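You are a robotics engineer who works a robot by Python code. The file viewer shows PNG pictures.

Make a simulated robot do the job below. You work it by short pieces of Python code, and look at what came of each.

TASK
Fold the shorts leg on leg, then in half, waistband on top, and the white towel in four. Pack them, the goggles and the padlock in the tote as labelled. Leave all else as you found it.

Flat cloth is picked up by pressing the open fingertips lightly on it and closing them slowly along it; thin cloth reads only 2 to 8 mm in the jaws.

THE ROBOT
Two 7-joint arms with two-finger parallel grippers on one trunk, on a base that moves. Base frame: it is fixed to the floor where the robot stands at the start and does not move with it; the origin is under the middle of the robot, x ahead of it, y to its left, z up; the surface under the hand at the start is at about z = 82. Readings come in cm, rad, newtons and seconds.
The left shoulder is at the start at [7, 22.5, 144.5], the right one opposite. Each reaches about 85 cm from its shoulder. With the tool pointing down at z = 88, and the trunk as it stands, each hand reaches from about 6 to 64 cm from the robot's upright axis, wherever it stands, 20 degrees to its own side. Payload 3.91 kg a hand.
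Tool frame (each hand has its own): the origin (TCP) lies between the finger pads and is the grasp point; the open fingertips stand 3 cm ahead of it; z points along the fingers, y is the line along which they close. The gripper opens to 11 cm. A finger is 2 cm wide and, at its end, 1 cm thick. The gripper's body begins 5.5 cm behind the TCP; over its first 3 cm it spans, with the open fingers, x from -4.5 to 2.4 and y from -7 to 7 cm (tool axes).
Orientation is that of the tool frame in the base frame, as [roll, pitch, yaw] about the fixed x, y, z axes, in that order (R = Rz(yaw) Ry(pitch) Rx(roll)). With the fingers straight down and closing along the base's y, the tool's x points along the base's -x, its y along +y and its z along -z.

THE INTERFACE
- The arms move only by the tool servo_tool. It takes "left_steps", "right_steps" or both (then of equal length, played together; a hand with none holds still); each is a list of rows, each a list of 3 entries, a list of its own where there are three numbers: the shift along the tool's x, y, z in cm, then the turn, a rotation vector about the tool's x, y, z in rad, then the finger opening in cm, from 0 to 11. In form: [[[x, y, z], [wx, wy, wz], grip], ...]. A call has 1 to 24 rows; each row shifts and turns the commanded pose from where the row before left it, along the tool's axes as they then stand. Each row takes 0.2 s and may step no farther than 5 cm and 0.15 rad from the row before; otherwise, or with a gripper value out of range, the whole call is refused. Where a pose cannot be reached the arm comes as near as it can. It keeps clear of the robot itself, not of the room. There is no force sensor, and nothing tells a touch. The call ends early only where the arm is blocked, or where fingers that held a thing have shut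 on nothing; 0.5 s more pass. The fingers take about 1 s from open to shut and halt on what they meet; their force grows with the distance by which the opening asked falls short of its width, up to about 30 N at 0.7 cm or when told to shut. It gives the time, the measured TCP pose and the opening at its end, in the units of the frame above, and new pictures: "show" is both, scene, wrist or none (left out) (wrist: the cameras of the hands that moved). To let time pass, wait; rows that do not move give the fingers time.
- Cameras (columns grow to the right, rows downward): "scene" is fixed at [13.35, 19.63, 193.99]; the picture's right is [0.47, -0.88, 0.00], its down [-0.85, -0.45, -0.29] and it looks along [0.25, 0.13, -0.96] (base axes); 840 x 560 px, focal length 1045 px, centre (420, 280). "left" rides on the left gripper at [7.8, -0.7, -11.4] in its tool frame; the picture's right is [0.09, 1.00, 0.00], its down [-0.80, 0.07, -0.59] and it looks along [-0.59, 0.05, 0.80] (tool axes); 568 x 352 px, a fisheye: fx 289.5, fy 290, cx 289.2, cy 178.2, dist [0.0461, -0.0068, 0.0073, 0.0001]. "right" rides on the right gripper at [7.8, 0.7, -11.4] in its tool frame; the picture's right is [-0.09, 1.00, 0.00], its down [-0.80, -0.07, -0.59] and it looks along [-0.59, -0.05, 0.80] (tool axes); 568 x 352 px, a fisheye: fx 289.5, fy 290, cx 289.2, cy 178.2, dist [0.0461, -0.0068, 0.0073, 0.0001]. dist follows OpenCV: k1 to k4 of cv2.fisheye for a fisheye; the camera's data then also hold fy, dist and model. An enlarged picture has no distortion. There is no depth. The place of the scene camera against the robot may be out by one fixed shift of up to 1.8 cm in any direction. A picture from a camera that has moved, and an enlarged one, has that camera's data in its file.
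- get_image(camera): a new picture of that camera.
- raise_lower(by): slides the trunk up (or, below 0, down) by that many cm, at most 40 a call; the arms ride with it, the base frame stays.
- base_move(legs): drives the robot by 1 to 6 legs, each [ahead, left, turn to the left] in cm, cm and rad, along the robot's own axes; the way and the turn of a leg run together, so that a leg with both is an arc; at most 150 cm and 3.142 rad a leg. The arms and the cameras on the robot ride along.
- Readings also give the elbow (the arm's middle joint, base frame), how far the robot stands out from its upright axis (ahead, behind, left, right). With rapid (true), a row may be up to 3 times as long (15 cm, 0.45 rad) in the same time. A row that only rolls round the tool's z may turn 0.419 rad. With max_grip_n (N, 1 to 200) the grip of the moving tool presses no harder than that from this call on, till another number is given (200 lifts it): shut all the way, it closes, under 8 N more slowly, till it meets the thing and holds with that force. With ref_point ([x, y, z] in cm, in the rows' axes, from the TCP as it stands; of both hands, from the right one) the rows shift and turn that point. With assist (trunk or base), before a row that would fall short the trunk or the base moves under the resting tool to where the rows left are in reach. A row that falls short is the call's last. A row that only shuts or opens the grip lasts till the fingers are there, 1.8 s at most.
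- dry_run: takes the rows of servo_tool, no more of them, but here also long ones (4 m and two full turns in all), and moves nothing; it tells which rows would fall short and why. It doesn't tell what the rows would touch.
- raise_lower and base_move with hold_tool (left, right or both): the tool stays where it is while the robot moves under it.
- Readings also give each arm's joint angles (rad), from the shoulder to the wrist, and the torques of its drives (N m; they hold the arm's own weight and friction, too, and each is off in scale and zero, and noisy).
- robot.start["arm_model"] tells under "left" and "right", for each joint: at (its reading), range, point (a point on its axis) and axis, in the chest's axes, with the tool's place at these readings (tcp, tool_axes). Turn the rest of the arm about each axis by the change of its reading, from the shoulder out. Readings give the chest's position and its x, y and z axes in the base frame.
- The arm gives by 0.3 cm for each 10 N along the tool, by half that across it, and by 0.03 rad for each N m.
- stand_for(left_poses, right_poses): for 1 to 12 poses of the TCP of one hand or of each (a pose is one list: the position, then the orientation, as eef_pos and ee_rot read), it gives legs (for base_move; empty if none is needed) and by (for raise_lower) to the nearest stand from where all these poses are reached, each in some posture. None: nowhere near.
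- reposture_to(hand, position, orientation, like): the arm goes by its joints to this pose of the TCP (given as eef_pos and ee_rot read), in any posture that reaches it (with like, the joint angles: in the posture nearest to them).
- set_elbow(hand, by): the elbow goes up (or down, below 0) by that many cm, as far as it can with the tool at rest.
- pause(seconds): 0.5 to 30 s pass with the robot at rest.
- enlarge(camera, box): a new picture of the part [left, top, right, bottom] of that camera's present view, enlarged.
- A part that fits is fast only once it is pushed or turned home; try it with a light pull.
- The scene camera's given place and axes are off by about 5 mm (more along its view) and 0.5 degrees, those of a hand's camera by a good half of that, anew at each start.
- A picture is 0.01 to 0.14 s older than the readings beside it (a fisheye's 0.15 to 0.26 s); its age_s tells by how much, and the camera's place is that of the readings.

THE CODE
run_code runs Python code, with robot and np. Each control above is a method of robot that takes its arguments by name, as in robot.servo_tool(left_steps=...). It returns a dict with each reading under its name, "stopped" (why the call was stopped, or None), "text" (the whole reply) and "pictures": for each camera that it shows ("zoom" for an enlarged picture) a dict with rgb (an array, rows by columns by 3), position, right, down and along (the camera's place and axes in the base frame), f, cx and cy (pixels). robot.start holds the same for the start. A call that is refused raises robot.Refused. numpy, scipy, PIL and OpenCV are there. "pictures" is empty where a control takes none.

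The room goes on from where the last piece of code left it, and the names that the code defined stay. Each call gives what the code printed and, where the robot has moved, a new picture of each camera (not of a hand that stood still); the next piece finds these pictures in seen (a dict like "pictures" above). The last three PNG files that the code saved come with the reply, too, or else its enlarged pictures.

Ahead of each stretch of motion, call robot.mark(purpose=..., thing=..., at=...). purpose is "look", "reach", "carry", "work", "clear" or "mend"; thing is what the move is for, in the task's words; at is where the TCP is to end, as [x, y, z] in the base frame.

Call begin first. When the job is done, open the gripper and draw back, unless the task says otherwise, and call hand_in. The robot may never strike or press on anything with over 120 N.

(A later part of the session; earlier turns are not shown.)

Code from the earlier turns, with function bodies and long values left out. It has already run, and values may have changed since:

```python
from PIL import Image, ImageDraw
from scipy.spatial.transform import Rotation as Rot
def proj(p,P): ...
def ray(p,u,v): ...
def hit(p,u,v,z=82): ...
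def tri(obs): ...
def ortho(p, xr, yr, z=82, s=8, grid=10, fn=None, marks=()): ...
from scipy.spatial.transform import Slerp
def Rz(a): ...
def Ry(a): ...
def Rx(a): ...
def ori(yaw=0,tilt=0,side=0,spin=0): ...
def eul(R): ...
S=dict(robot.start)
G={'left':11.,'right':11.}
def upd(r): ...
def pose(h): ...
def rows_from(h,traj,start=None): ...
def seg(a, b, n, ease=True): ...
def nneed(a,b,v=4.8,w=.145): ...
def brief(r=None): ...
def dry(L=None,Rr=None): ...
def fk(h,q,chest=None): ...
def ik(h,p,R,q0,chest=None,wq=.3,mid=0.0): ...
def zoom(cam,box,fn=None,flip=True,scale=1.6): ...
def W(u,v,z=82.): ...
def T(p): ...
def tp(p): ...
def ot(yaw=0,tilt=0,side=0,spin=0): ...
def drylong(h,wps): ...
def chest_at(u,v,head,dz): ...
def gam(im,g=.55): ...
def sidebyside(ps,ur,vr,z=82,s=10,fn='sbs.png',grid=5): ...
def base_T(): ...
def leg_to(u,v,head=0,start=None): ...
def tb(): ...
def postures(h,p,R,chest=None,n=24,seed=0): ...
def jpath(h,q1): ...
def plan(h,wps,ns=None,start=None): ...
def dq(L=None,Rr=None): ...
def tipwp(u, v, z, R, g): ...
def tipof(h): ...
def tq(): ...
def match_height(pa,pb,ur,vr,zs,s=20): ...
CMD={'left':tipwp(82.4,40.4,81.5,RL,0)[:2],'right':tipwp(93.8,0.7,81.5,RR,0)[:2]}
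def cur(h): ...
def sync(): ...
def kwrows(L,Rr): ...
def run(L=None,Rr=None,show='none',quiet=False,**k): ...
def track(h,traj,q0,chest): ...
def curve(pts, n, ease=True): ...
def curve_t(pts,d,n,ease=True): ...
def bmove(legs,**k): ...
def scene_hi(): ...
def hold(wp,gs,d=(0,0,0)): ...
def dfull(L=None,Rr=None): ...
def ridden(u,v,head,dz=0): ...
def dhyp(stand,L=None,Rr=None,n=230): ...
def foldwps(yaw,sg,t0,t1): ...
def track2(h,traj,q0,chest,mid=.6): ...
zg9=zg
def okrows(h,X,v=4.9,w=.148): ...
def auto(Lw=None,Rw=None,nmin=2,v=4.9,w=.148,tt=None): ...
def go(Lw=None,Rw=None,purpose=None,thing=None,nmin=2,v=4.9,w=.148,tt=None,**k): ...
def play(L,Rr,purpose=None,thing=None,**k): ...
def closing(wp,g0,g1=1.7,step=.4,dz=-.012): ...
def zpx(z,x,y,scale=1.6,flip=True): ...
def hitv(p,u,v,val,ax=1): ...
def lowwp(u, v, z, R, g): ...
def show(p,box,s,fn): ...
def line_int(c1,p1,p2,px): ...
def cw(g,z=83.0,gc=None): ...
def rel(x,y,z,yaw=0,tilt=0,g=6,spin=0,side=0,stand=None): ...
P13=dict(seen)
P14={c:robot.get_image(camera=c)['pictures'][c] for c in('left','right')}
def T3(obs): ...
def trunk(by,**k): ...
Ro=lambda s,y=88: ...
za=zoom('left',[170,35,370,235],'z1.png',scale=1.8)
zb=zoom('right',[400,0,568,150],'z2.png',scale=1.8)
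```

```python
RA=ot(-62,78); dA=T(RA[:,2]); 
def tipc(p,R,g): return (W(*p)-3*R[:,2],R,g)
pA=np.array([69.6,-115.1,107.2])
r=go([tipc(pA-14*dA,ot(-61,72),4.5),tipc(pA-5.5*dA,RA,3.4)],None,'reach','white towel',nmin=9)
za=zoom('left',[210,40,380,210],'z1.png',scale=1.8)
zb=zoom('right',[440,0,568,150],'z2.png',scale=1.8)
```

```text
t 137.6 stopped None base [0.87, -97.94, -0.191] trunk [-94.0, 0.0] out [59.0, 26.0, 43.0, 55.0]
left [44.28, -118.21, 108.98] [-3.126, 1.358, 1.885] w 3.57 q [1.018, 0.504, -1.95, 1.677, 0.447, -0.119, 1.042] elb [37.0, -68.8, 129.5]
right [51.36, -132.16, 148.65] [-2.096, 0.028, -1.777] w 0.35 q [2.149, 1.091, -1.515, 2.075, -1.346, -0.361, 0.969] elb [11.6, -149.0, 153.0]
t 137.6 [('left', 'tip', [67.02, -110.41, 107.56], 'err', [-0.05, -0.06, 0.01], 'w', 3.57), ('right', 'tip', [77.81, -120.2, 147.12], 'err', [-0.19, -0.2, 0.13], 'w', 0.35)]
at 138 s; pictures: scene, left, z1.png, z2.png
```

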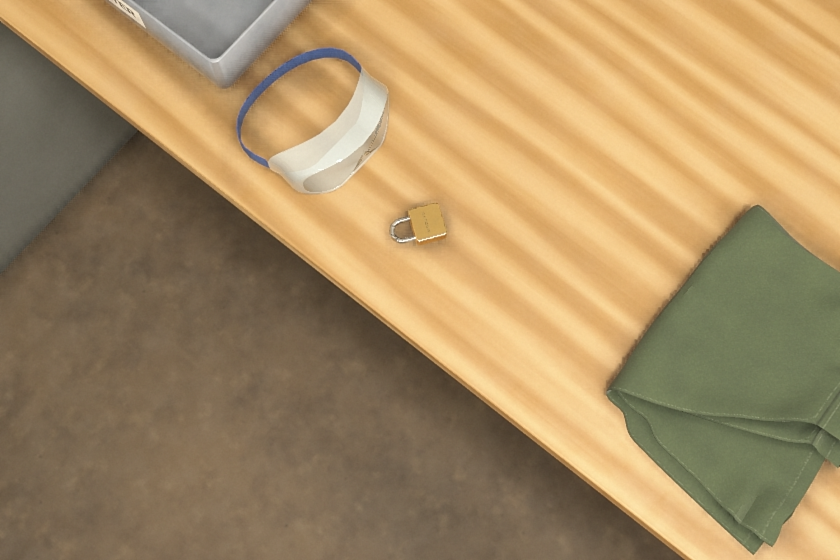

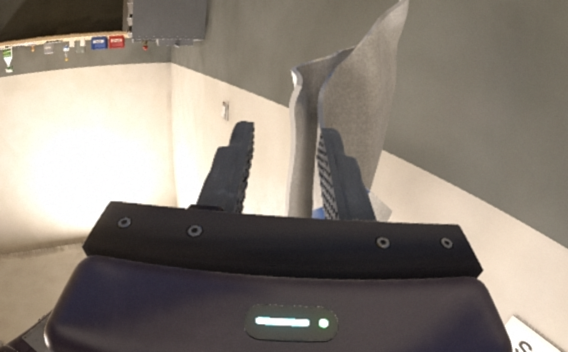

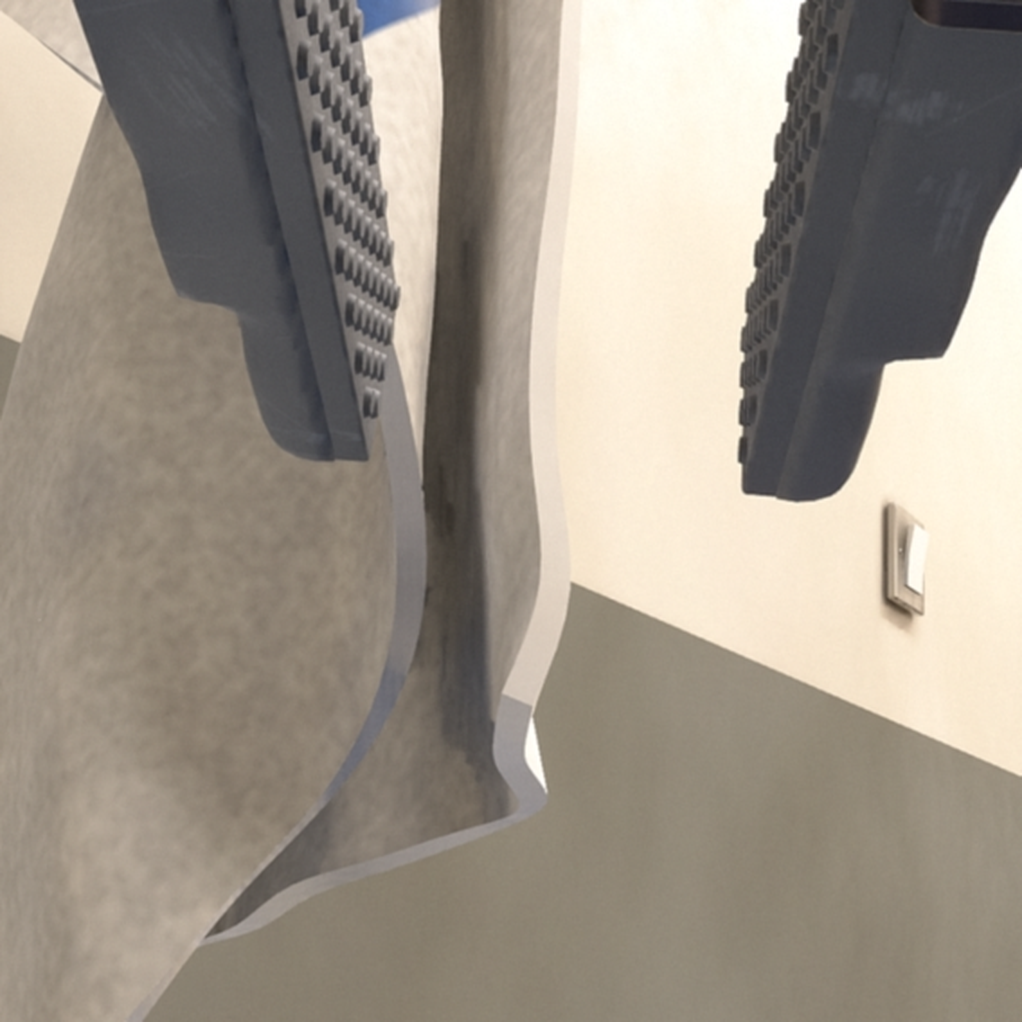

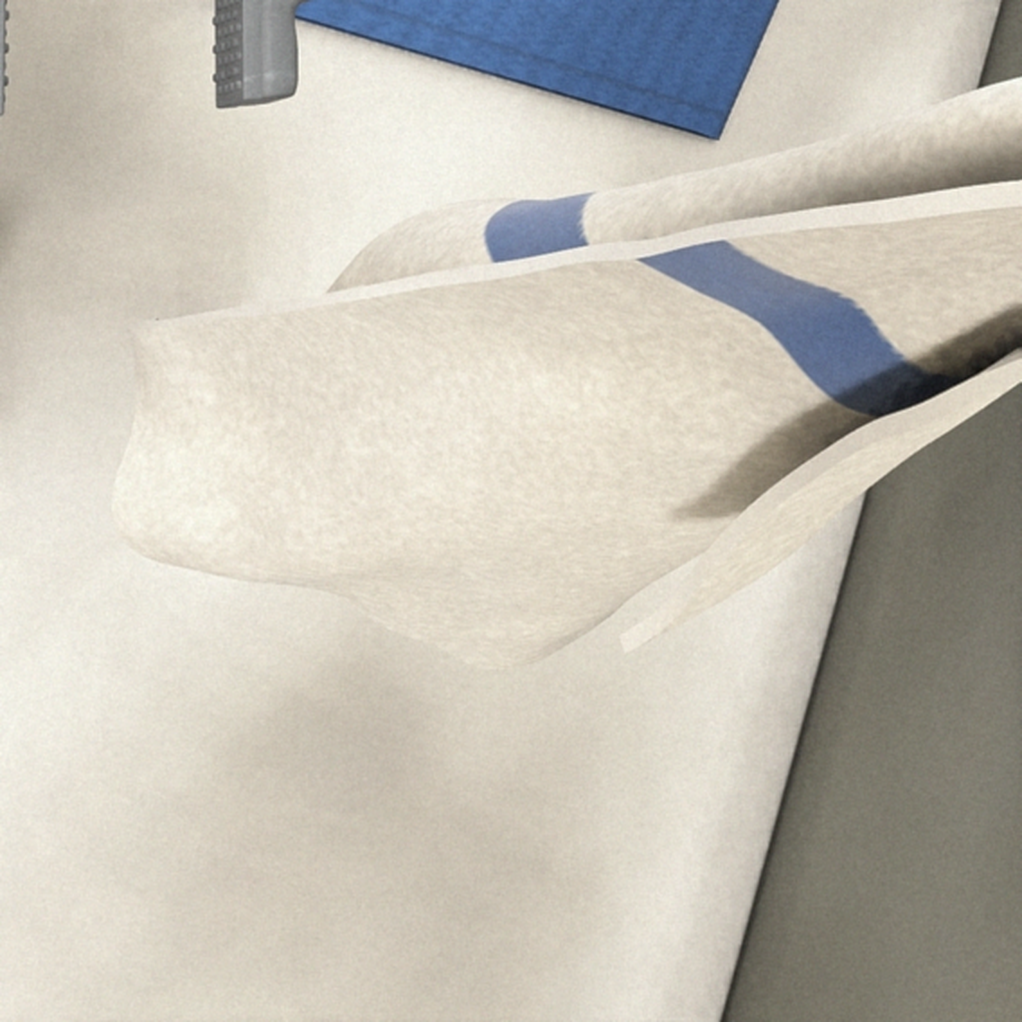

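```python
def tool(h,X):
    p,R=pose(h); return np.round(R.T@(np.asarray(X)-p),2)
XA,e=tri([(za,*zpx(za,517,700,1.8)),(zb,*zpx(zb,140,322,1.8))]); print('A',T(XA),e,tool('left',XA))
XL,e=tri([(za,*zpx(za,424,560,1.8)),(zb,*zpx(zb,340,278,1.8))]); print('lobe',T(XL),e,tool('left',XL))
XF,e=tri([(za,*zpx(za,367,460,1.8)),(zb,*zpx(zb,218,106,1.8))]); print('finger',T(XF),e,tool('left',XF))
XS,e=tri([(za,*zpx(za,545,797,1.8)),(zb,*zpx(zb,115,500,1.8))]); print('short edge',T(XS),e,tool('left',XS))
p,R=pose('left')
for px in [(555,600),(545,450),(548,300)]:
    d=R.T@ray(za,*zpx(za,*px,1.8)); c=R.T@(za['position']-p); print(px,np.round(c+d*(8.5-c[2])/d[2],2))
```

```text
A [  70.06992576 -115.2184525   105.9904292 ] [0.14828191300062976, 0.1482819130006548] [1.1  0.45 9.05]
lobe [  72.16238672 -114.4760066   108.00671352] [0.9254079453477974, 0.9254079453478026] [-0.94  2.64  8.94]
finger [  68.69270692 -109.67380307  107.5655978 ] [0.021845721861578765, 0.021845721861589253] [0.73 1.83 3.29]
short edge [  71.79428143 -119.29223825  105.08545083] [0.1254071577485122, 0.12540715774851102] [ 1.06  0.07 13.55]
(555, 600) [-0.03 -0.08  8.5 ]
(545, 450) [-2.18  0.25  8.5 ]
(548, 300) [-4.63  0.42  8.5 ]
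at 138 s; pictures: none, as the robot has not moved
```

```python
p,R=CMD['left']
w1=(p+R@np.array([-.4,-.8,4]),R,3.2); w2=(p+R@np.array([-.45,-.8,8.9]),R,3.2); w3=(p+R@np.array([-.45,0,8.9]),R,0)
L=curve_t([cur('left'),w1,w2],[0,.45,1],6)
robot.mark(purpose='reach',thing='white towel',at=w3[0].tolist())
r=play(L,None,quiet=True)
za=zoom('left',[210,40,380,210],'z1.png',scale=1.4)
```

```text
t 139.9 [('left', 'tip', [70.48, -118.56, 106.17], 'err', [-0.01, -0.06, 0.03], 'w', 3.28), ('right', 'tip', [77.81, -120.22, 147.1], 'err', [-0.18, -0.21, 0.11], 'w', 0.35)]
at 140 s; pictures: scene, left, z1.png
```

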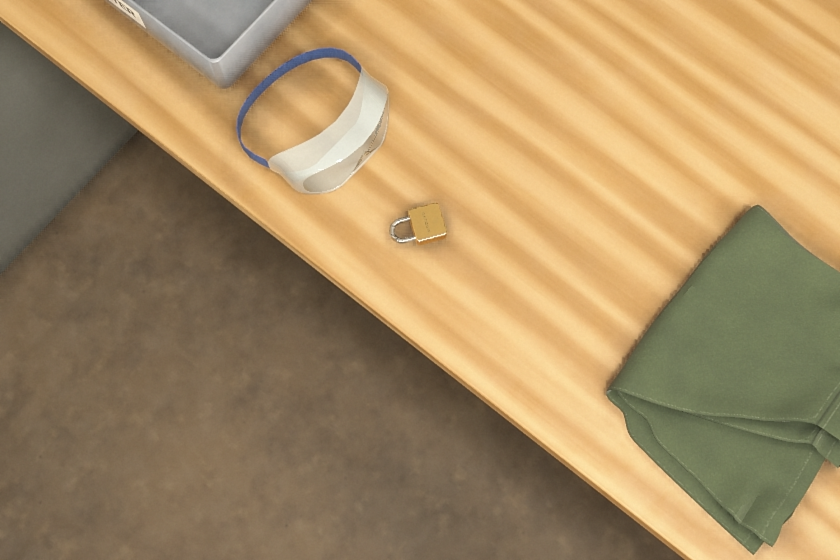

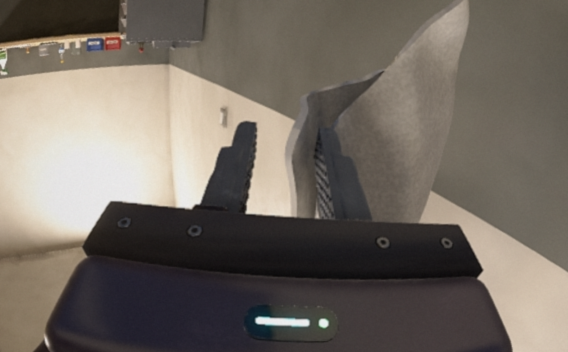

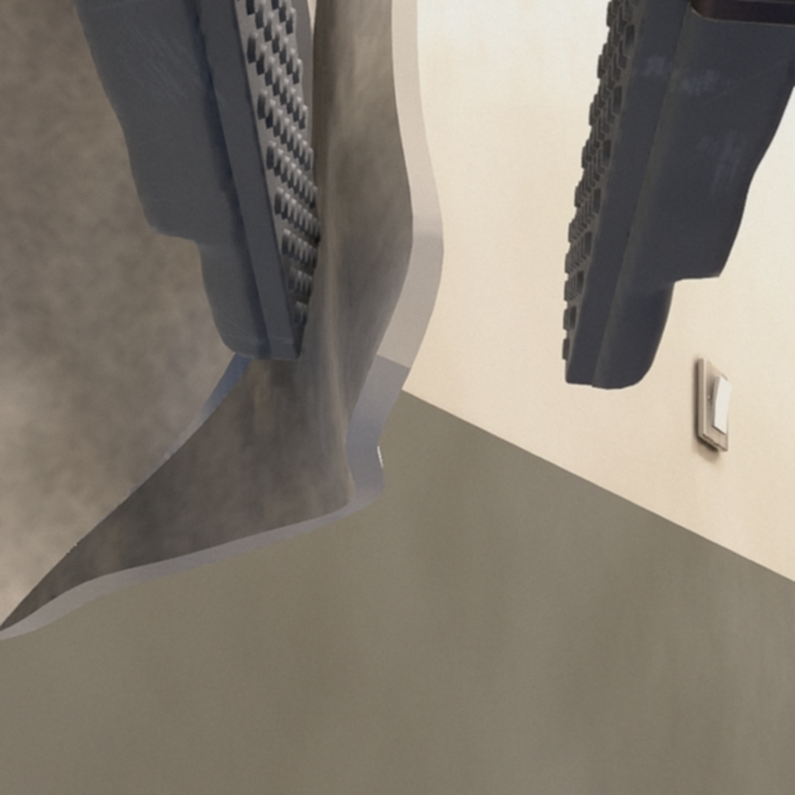

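```python
w3=(p+R@np.array([-.45,-.5,8.9]),R,0)
L=[(w2[0]+(w3[0]-w2[0])*t,R,g) for t,g in[(.3,2),(.7,0),(1,0),(1,0)]]
r=play(L,None)
za=zoom('left',[210,40,380,210],'z1.png',scale=1.4); zb=zoom('right',[440,0,568,150],'z2.png',scale=1.4)
```

```text
t 142.6 stopped None base [0.87, -97.94, -0.191] trunk [-94.0, 0.0] out [59.0, 26.0, 35.0, 55.0]
left [46.46, -126.72, 107.55] [3.133, 1.361, 1.861] w 0.29 q [0.984, 0.223, -1.89, 1.354, 0.391, -0.099, 1.114] elb [37.1, -77.0, 127.6]
right [51.35, -132.17, 148.65] [-2.096, 0.028, -1.777] w 0.35 q [2.147, 1.091, -1.517, 2.079, -1.346, -0.365, 0.97] elb [11.6, -149.0, 153.1]
t 142.6 [('left', 'tip', [70.76, -118.36, 106.14], 'err', [-0.0, -0.01, -0.01], 'w', 0.29), ('right', 'tip', [77.8, -120.21, 147.12], 'err', [-0.2, -0.21, 0.13], 'w', 0.35)]
at 143 s; pictures: scene, left, z1.png, z2.png
```

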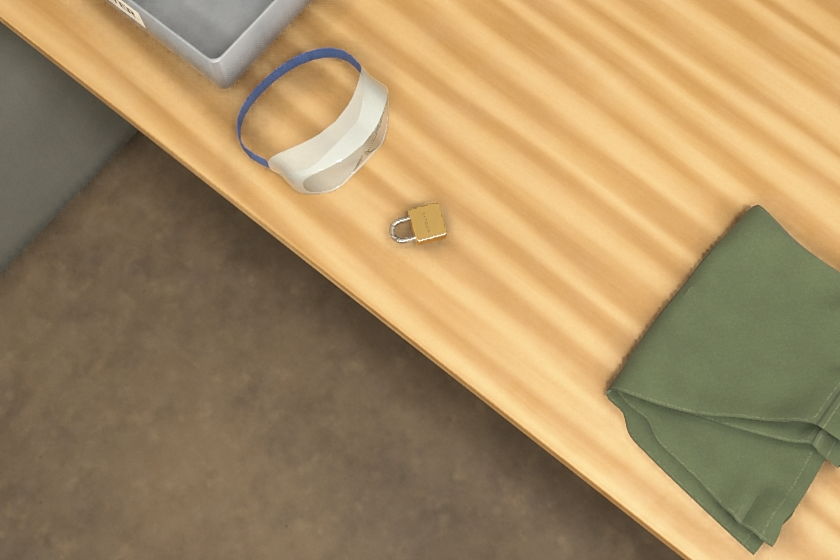

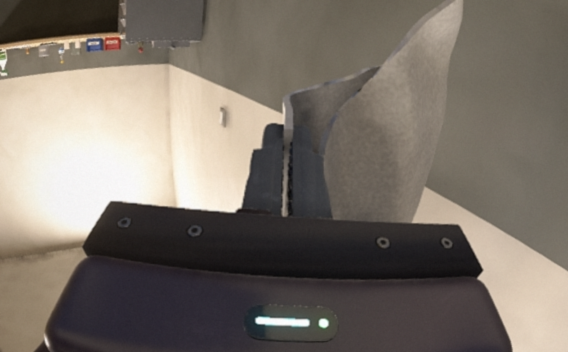

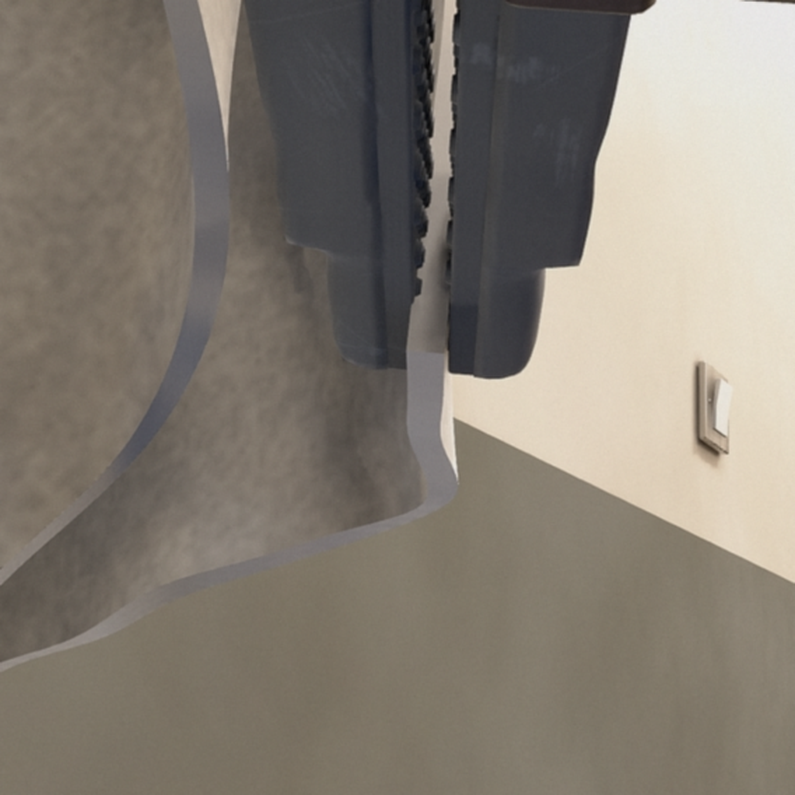

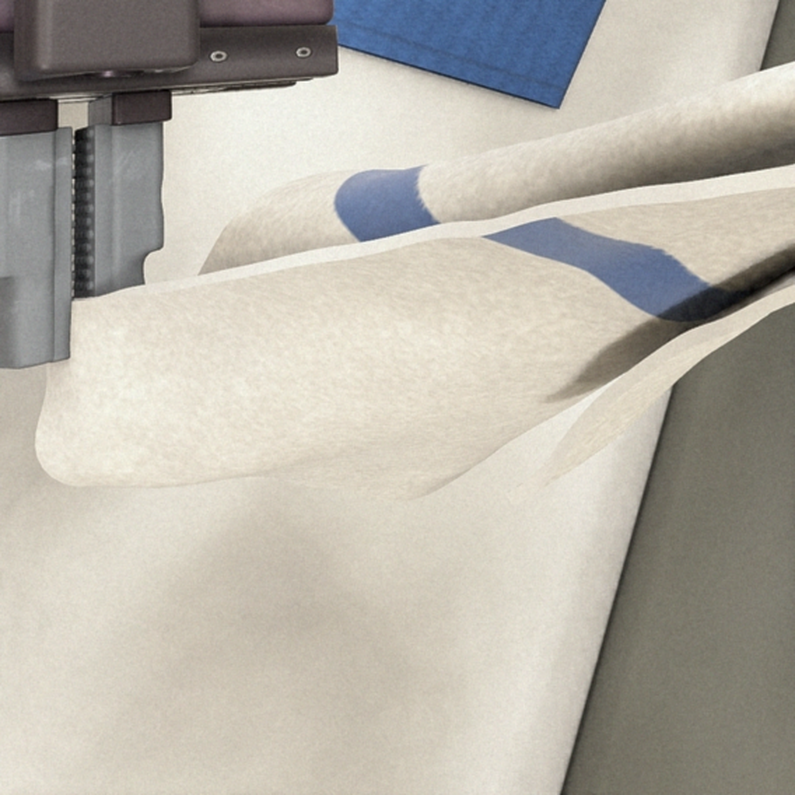

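```python
def tipT(h,wp=None):
    p,R=wp[:2] if wp else CMD[h]; return T(p+3*R[:,2])
def pair(mid1,dir1,dist1,RL1,RR1,n,ease=True):
    a,b=tipT('left'),tipT('right'); m0=(a+b)/2; d0=np.linalg.norm(a-b); e0=(a-b)/d0; e1=np.array(dir1,float); e1/=np.linalg.norm(e1)
    ax=np.cross(e0,e1); an=np.arctan2(np.linalg.norm(ax),e0@e1); ax=ax/max(np.linalg.norm(ax),1e-9)
    sl=Slerp([0,1],Rot.from_matrix([CMD['left'][1],RL1])); sr=Slerp([0,1],Rot.from_matrix([CMD['right'][1],RR1])); L=[];Rr=[]
    for i in range(1,n+1):
        t=i/n; t=min(1,.5*t+.5*t*t*(3-2*t)) if ease else t
        m=m0+(np.array(mid1)-m0)*t; e=Rot.from_rotvec(ax*an*t).apply(e0); d=d0+(dist1-d0)*min(1,2*t)
        L.append(tipc(m+e*d/2,sl(t).as_matrix(),G['left'])); Rr.append(tipc(m-e*d/2,sr(t).as_matrix(),G['right']))
    return L,Rr
for mid in [(68,-96,125),(64,-96,124)]:
  for tl,yr in[(25,60),(25,75)]:
    L,Rr=pair(mid,(0,1,0),39,ot(-10,tl,0,-80),ot(yr,0),22)
    print(mid,tl,yr,okrows('left',L),okrows('right',Rr),dfull(L,Rr)[:300])
```

```text
(68, -96, 125) 25 60 True True every row is in reach
(68, -96, 125) 25 75 True True every row is in reach
(64, -96, 124) 25 60 True True every row is in reach
(64, -96, 124) 25 75 True True every row is in reach
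at 144 s; pictures: scene
```

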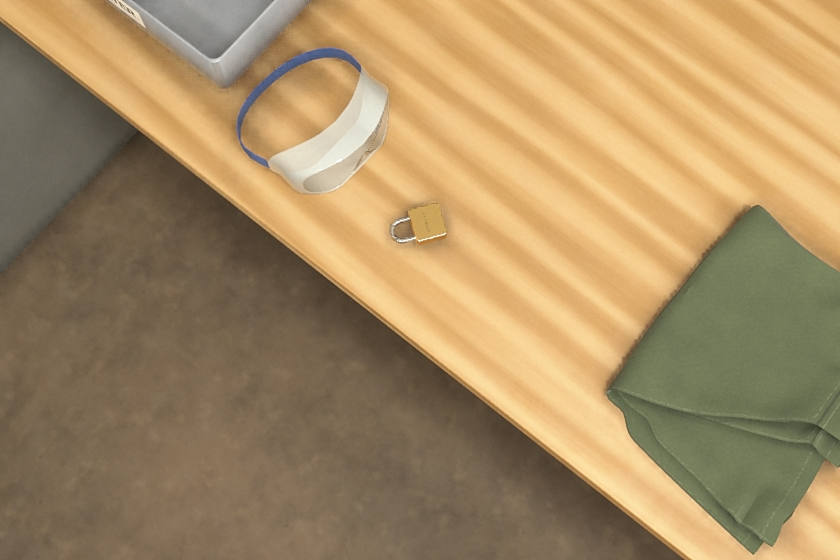

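```python
L,Rr=pair((69,-96,125),(0,1,0),39.3,ot(-10,25,0,-80),ot(65,0),22)
r=play(L,Rr,'work','white towel')
```

```text
t 148.8 stopped None base [0.87, -97.94, -0.191] trunk [-94.0, 0.0] out [56.0, 26.0, 54.0, 47.0]
left [52.3, -87.34, 127.74] [2.711, 0.077, 1.37] w 0.29 q [2.135, 0.998, -1.941, 2.169, -1.248, -0.058, 1.166] elb [32.0, -56.3, 153.4]
right [45.88, -126.51, 128.22] [3.14, 0.003, -2.196] w 0.32 q [2.25, 0.639, -2.161, 1.77, -1.312, 0.487, 1.47] elb [20.4, -141.4, 159.4]
t 148.8 [('left', 'tip', [68.99, -76.22, 124.96], 'err', [-0.01, 0.14, 0.02], 'w', 0.29), ('right', 'tip', [68.77, -115.66, 125.22], 'err', [-0.23, -0.02, 0.22], 'w', 0.32)]
at 149 s; pictures: scene, right, left
```

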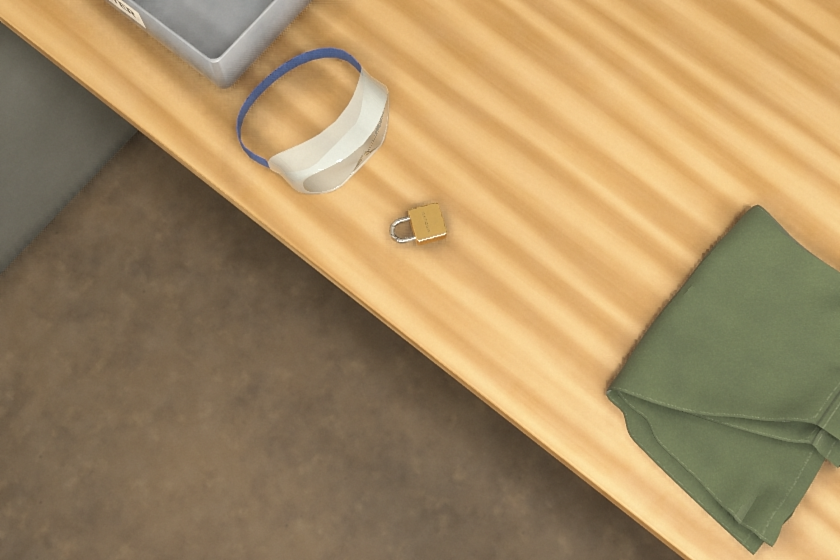

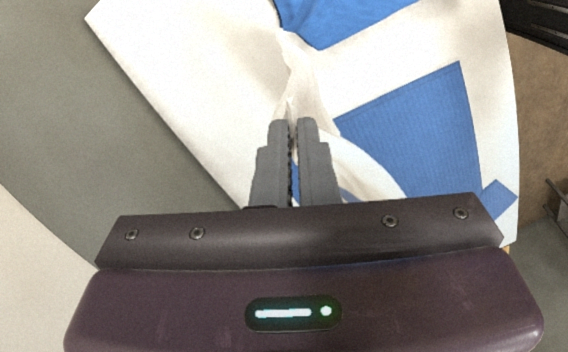

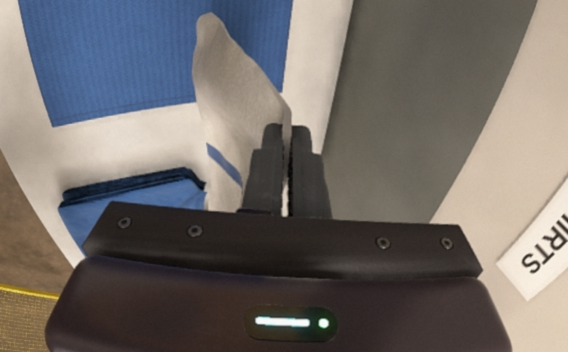

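```python
robot.mark(purpose='carry',thing='white towel',at=W(56,26,128).tolist())
r=bmove([leg_to(6,45.5,0)])
```

```text
t 157.7 stopped None base [14.83, 46.12, -0.181] trunk [-94.0, 0.0] out [56.0, 26.0, 54.0, 47.0]
left [65.78, 56.88, 127.72] [2.711, 0.077, 1.379] w 0.29 q [2.136, 1.0, -1.941, 2.171, -1.248, -0.058, 1.166] elb [45.2, 87.8, 153.4]
right [59.74, 17.64, 128.19] [3.142, 0.0, -2.187] w 0.32 q [2.248, 0.635, -2.161, 1.77, -1.314, 0.485, 1.47] elb [34.4, 2.6, 159.4]
base(T) [ 5.93 48.08  0.43] [('left', [53.96, 68.2, 127.72], 0.29), ('right', [55.38, 28.52, 128.19], 0.32)]
at 158 s; pictures: scene, right, left
```

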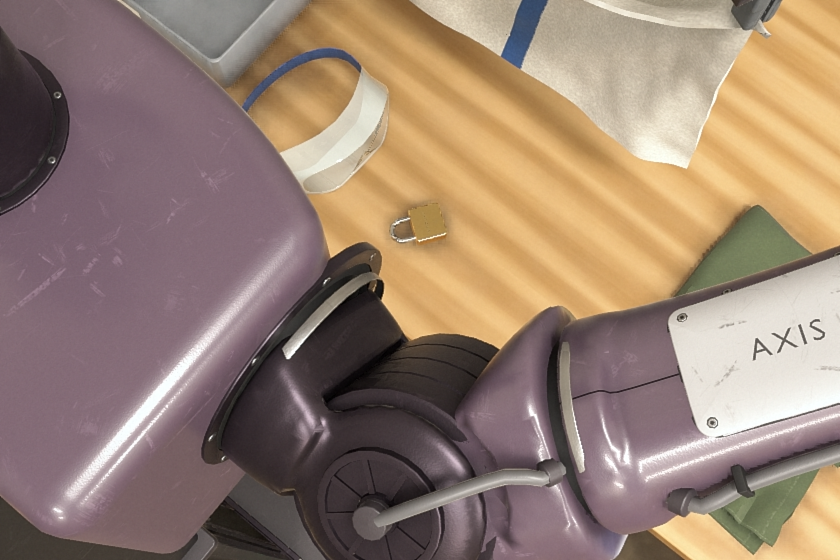

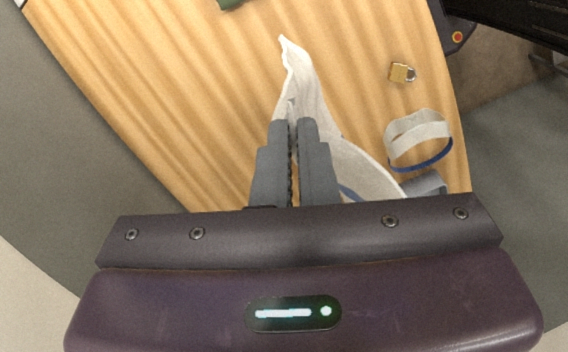

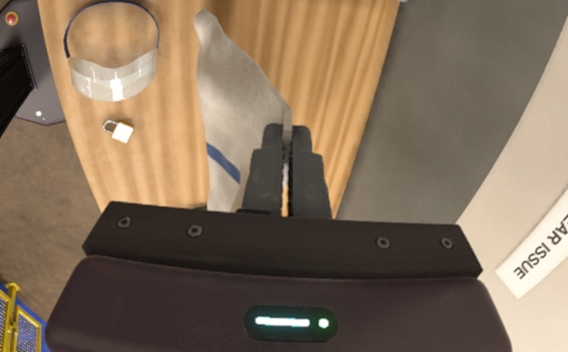

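```python
P17={c:robot.get_image(camera=c)['pictures'][c] for c in('scene','left','right')}
def sc(p,off=(-1.0,0,0)):
    q=dict(p); q['position']=np.asarray(p['position'])+W(*off); return q
za=zoom('left',[160,0,330,215],'z1.png',scale=1.6); zb=zoom('right',[240,15,420,205],'z2.png',scale=1.6); zs_=zoom('scene',[380,0,800,200],'z3.png',scale=1.2)
```

```text
at 159 s; pictures: z1.png, z2.png, z3.png
```

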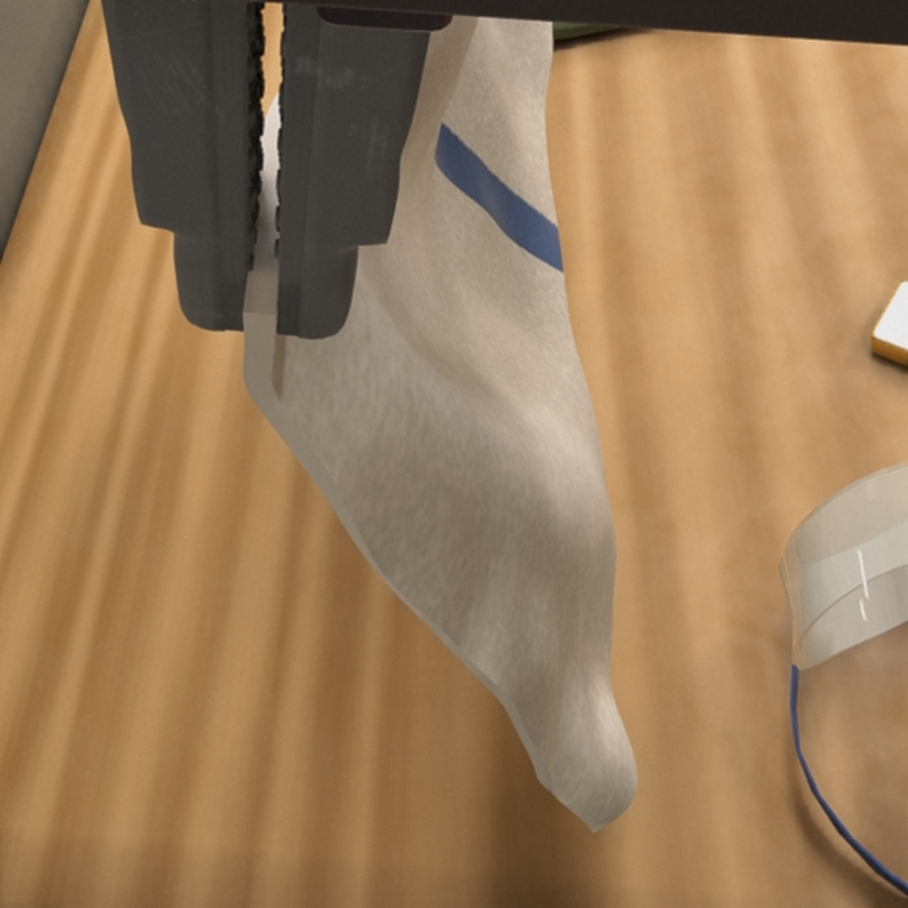

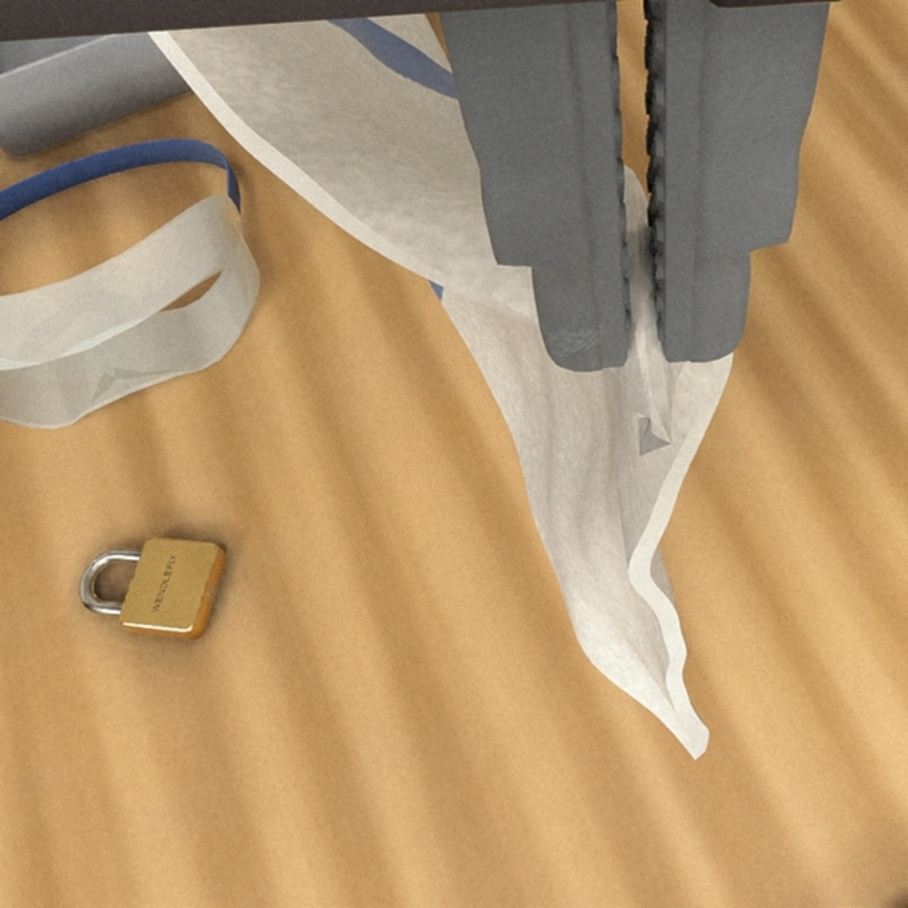

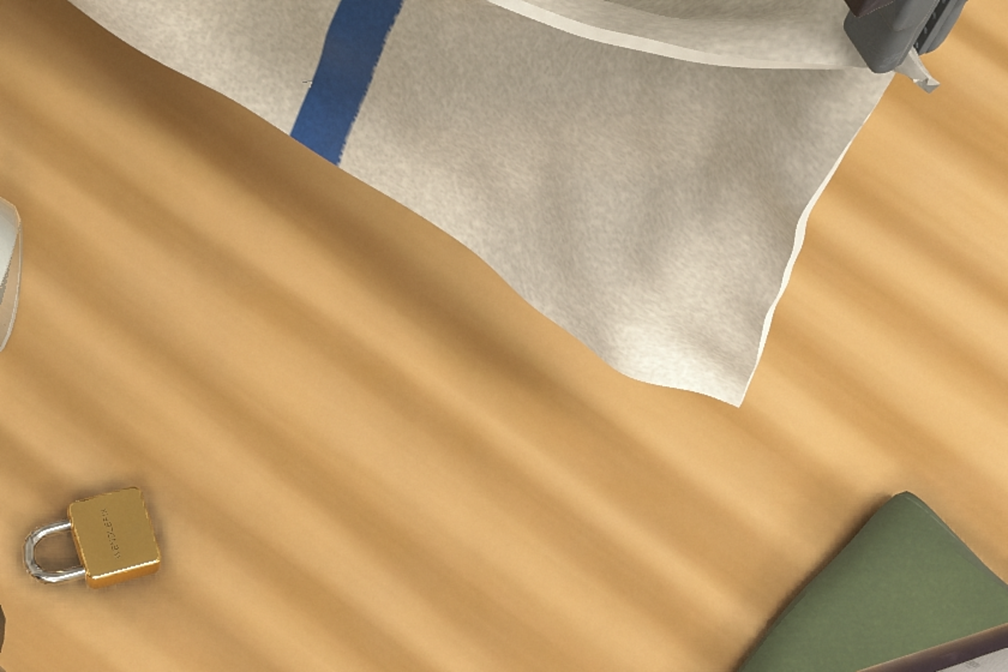

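```python
print('BR',T3([(zb,*zpx(zb,697,757)),(sc(zs_),*zpx(zs_,740,406,1.2,False))]))
print('stripe bottom L edge',T3([(za,*zpx(za,563,272)),(sc(zs_),*zpx(zs_,291,136,1.2,False))]))
print('stripe bottom R edge',T3([(za,*zpx(za,556,226)),(sc(zs_),*zpx(zs_,339,164,1.2,False)),(zb,*zpx(zb,442,299))]))
print('C',T3([(zb,*zpx(zb,652,445)),(sc(zs_),*zpx(zs_,932,88,1.2,False))]))
print('BL',[np.round(hitv(za,*zpx(za,594,832),zz,2),1) for zz in(94,96,98)])
print(tipT('left'),tipT('right'))
pad=T3([(zb,*zpx(zb,170,588)),(sc(zs_),*zpx(zs_,113,533,1.2,False))]); print('padlock',pad)
```

```text
BR (array([55.49, 26.07, 99.75]), array([0.04, 0.04]))
stripe bottom L edge (array([55.33, 48.76, 96.11]), array([0.19, 0.19]))
stripe bottom R edge (array([55.43, 46.1 , 96.07]), array([0.15, 0.36, 0.27]))
C (array([ 54.09,  26.12, 126.68]), array([0.14, 0.14]))
BL [array([56.1, 70.2, 94. ]), array([55.7, 70.5, 96. ]), array([55.4, 70.8, 98. ])]
[ 55.20813546  67.98460292 125.00192211] [ 55.37754593  28.52119995 125.19000025]
padlock (array([39.86, 45.8 , 83.4 ]), array([0.32, 0.32]))
at 159 s; pictures: none, as the robot has not moved
```

```python
vl,vr=66.3,25.8
def OL(t): return ot(0,t,0,-90)
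def OR(s,y=60): return Ro(s,y)
path=[(56,29.5,20,0,65),(61,25,12,2,65),(67.5,19,8,6,65),(74.5,11.5,12,12,62)]
Lw=[tipc((u,vl,82+h),OL(t),0) for u,h,t,s,y in path]; Rw=[tipc((u,vr,82+h),OR(s,y),0) for u,h,t,s,y in path]
fin=[(69,8.5,16,8,55),(62,2.5,18,5,48)]
print(dhyp((*base_T(),-12),Lw+[tipc((u,vl,82+h),OL(t),0) for u,h,t,s,y in fin],Rw+[tipc((u,vr,82+h),OR(s,y),0) for u,h,t,s,y in fin]))
```

```text
every row is in reach
at 159 s; pictures: scene
```

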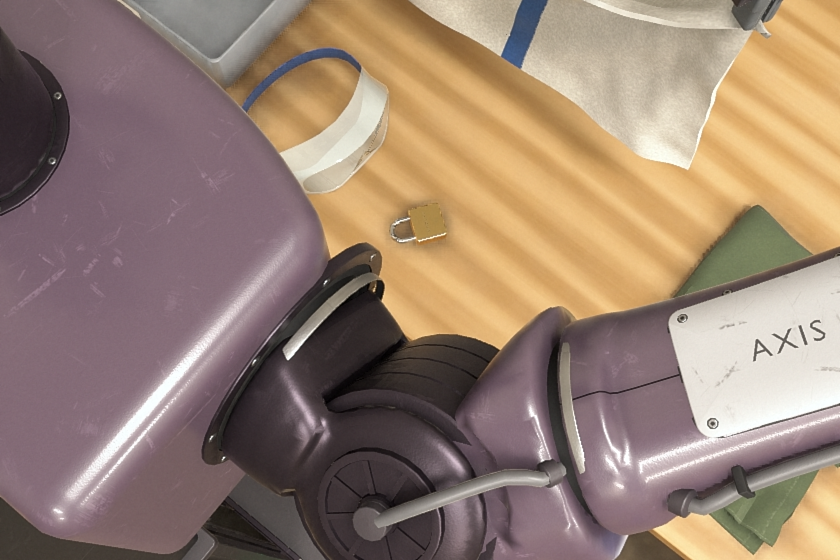

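```python
robot.mark(purpose='work',thing='white towel',at=Rw[-1][0].tolist())
r=trunk(-12)
r=go(Lw,Rw,'work','white towel',nmin=18,tt=[0,.22,.45,.72,1])
P18={c:robot.get_image(camera=c)['pictures'][c] for c in('scene','left','right')}
ortho(tp(sc(P18['scene'])),(45,85),(15,78),z=82.3,s=16,grid=5,fn='o_s.png');
```

```text
base(T) [ 5.93 48.08  0.43] [('left', [53.89, 68.23, 115.83], 0.29), ('right', [55.25, 28.47, 116.27], 0.32)]
t 165.8 stopped None base [14.83, 46.12, -0.181] trunk [-82.0, 12.0] out [73.0, 26.0, 36.0, 38.0]
left [84.98, 51.08, 96.36] [2.934, 0.0, 1.379] w 0.29 q [1.613, 0.23, -2.183, 0.843, -0.951, 0.279, 0.749] elb [55.7, 66.5, 132.6]
right [77.51, 11.42, 96.33] [-2.96, 0.098, -2.236] w 0.32 q [1.62, 0.323, -2.189, 0.873, -0.937, 0.281, 1.183] elb [44.5, 9.4, 132.8]
t 165.8 [('left', 'tip', [74.52, 66.1, 93.42], 'err', [0.03, -0.2, -0.07], 'w', 0.29), ('right', 'tip', [74.61, 25.75, 93.32], 'err', [0.12, -0.06, -0.1], 'w', 0.32)]
at 166 s; pictures: scene, right, left, o_s.png
```

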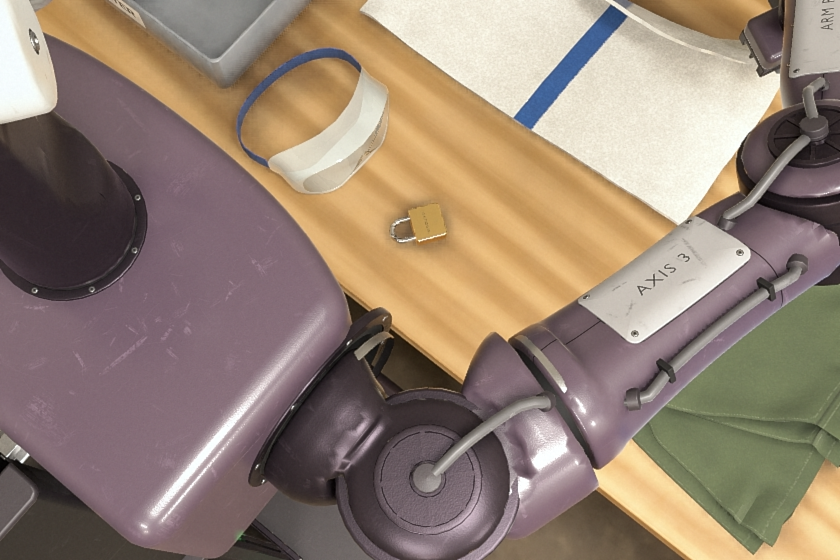

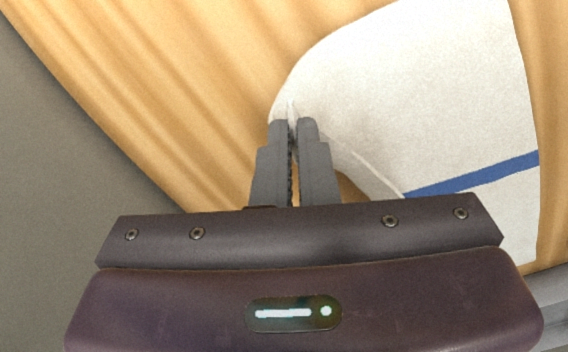

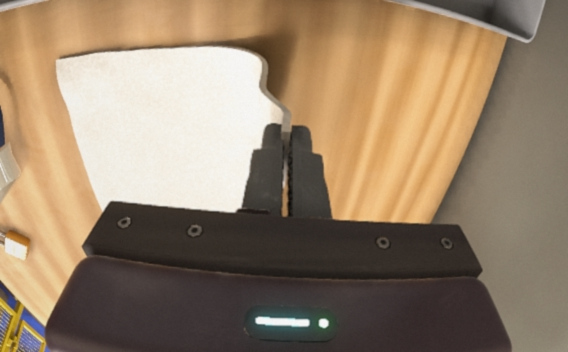

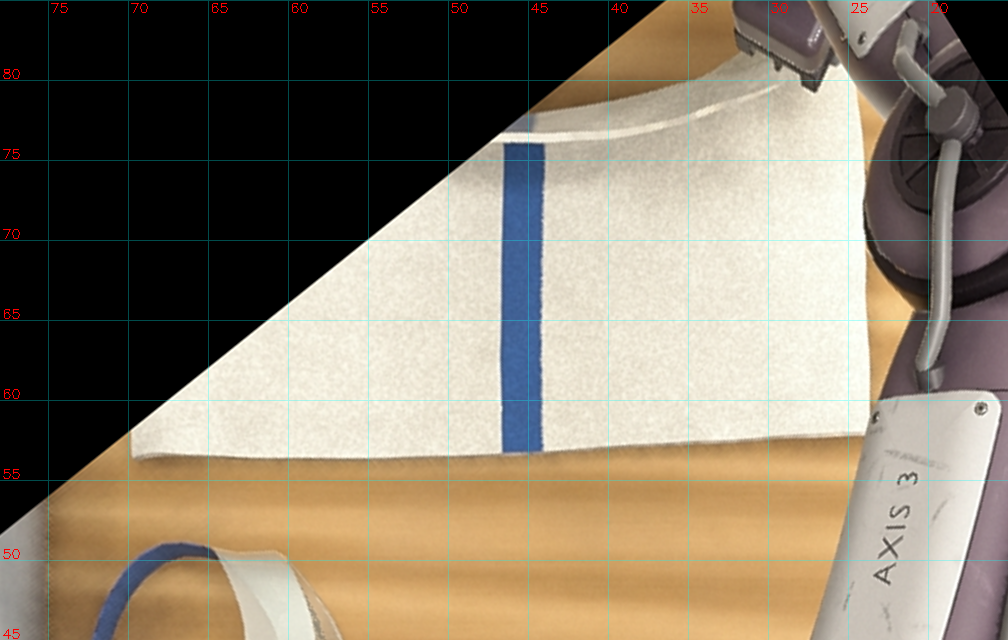

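```python
Image.fromarray(zg9['rgb']).rotate(180).resize((1022,1022),Image.LANCZOS).save('z1.png')
for zz in(87,88,89,90): pass
sidebyside([sc(P14['scene']),P13['left'],P17['left']],(30,58),(52,78),z=88,s=17)
```

```text
at 166 s; pictures: z1.png, sbs.png
```

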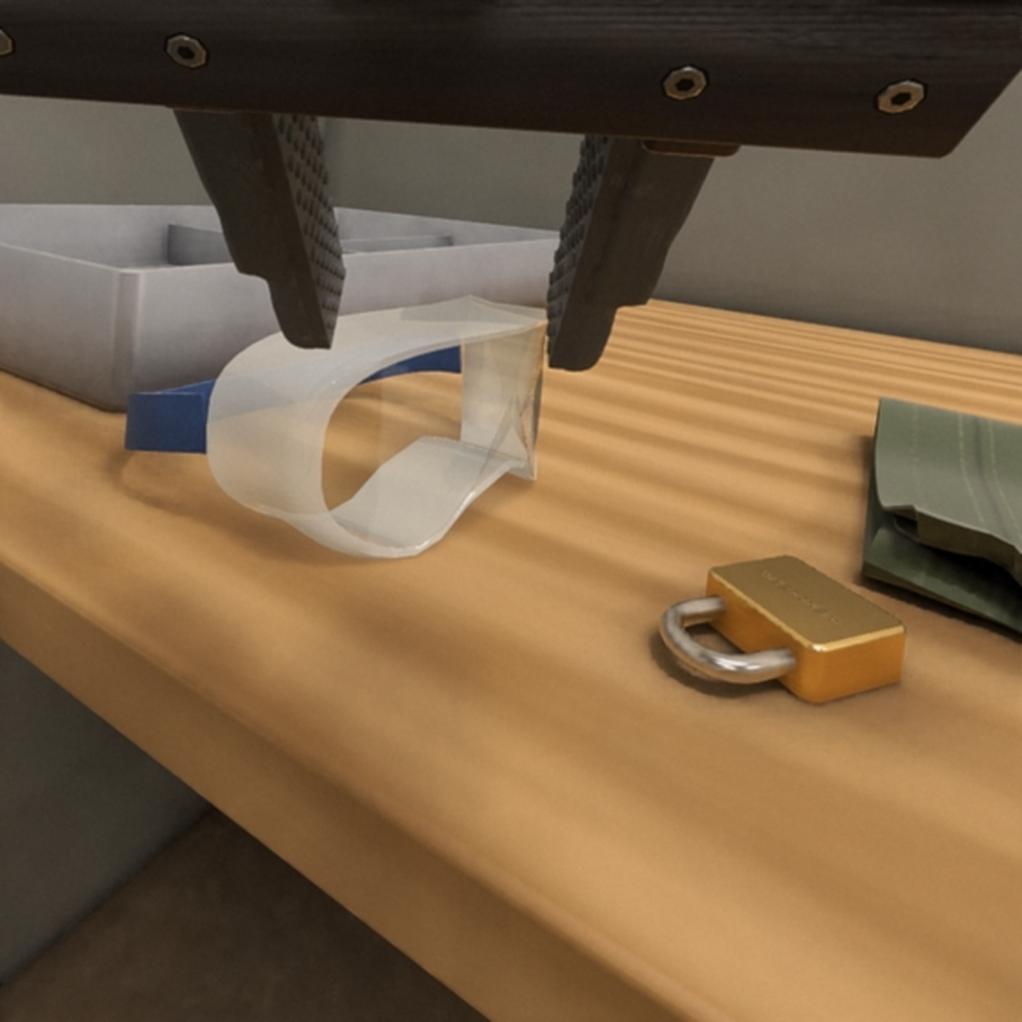

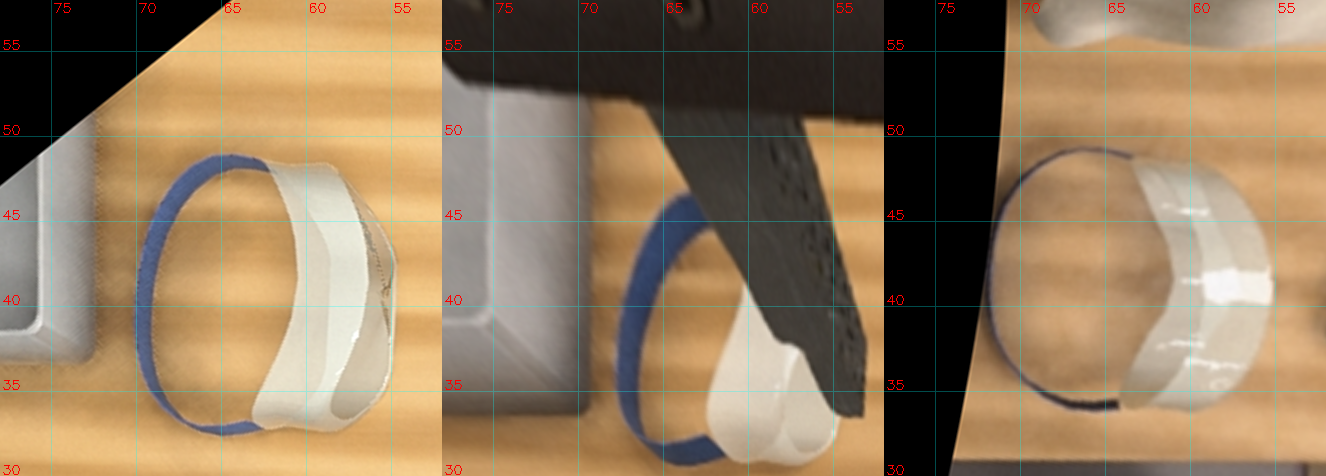

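```python
Lw=[tipc((68,66.6,92),OL(15),0),tipc((62.5,66.9,88),OL(18),0),tipc((60,67.1,84.6),OL(18),0)]
Rw=[tipc((68.3,25.9,91.5),OR(8,58),0),tipc((62.5,26,87),OR(3,52),0),tipc((59.9,26.1,83.8),OR(0,48),0)]
r=go(Lw,Rw,'work','white towel',nmin=11,tt=[0,.38,.75,1])
P19={c:robot.get_image(camera=c)['pictures'][c] for c in('scene','left','right')}
ortho(tp(sc(P19['scene'])),(45,85),(15,78),z=82.7,s=16,grid=5,fn='o_s.png');
za=zoom('left',[130,20,400,215],'z1.png',scale=1.4); zb=zoom('right',[190,0,460,205],'z2.png',scale=1.4)
```

```text
t 169.0 stopped None base [14.83, 46.12, -0.181] trunk [-82.0, 12.0] out [60.0, 26.0, 46.0, 44.0]
left [70.63, 54.57, 87.36] [2.829, -0.002, 1.384] w 0.29 q [1.501, 0.616, -2.15, 1.573, -0.761, -0.316, 0.916] elb [53.5, 77.8, 129.7]
right [63.79, 14.34, 86.76] [3.14, -0.002, -2.496] w 0.32 q [1.464, 0.524, -2.089, 1.244, -0.997, 0.084, 1.513] elb [41.2, 4.4, 128.7]
t 169.0 [('left', 'tip', [60.08, 66.85, 84.5], 'err', [0.08, -0.26, -0.09], 'w', 0.29), ('right', 'tip', [59.97, 26.04, 83.76], 'err', [0.07, -0.06, -0.04], 'w', 0.32)]
at 169 s; pictures: scene, right, left, o_s.png, z1.png, z2.png
```

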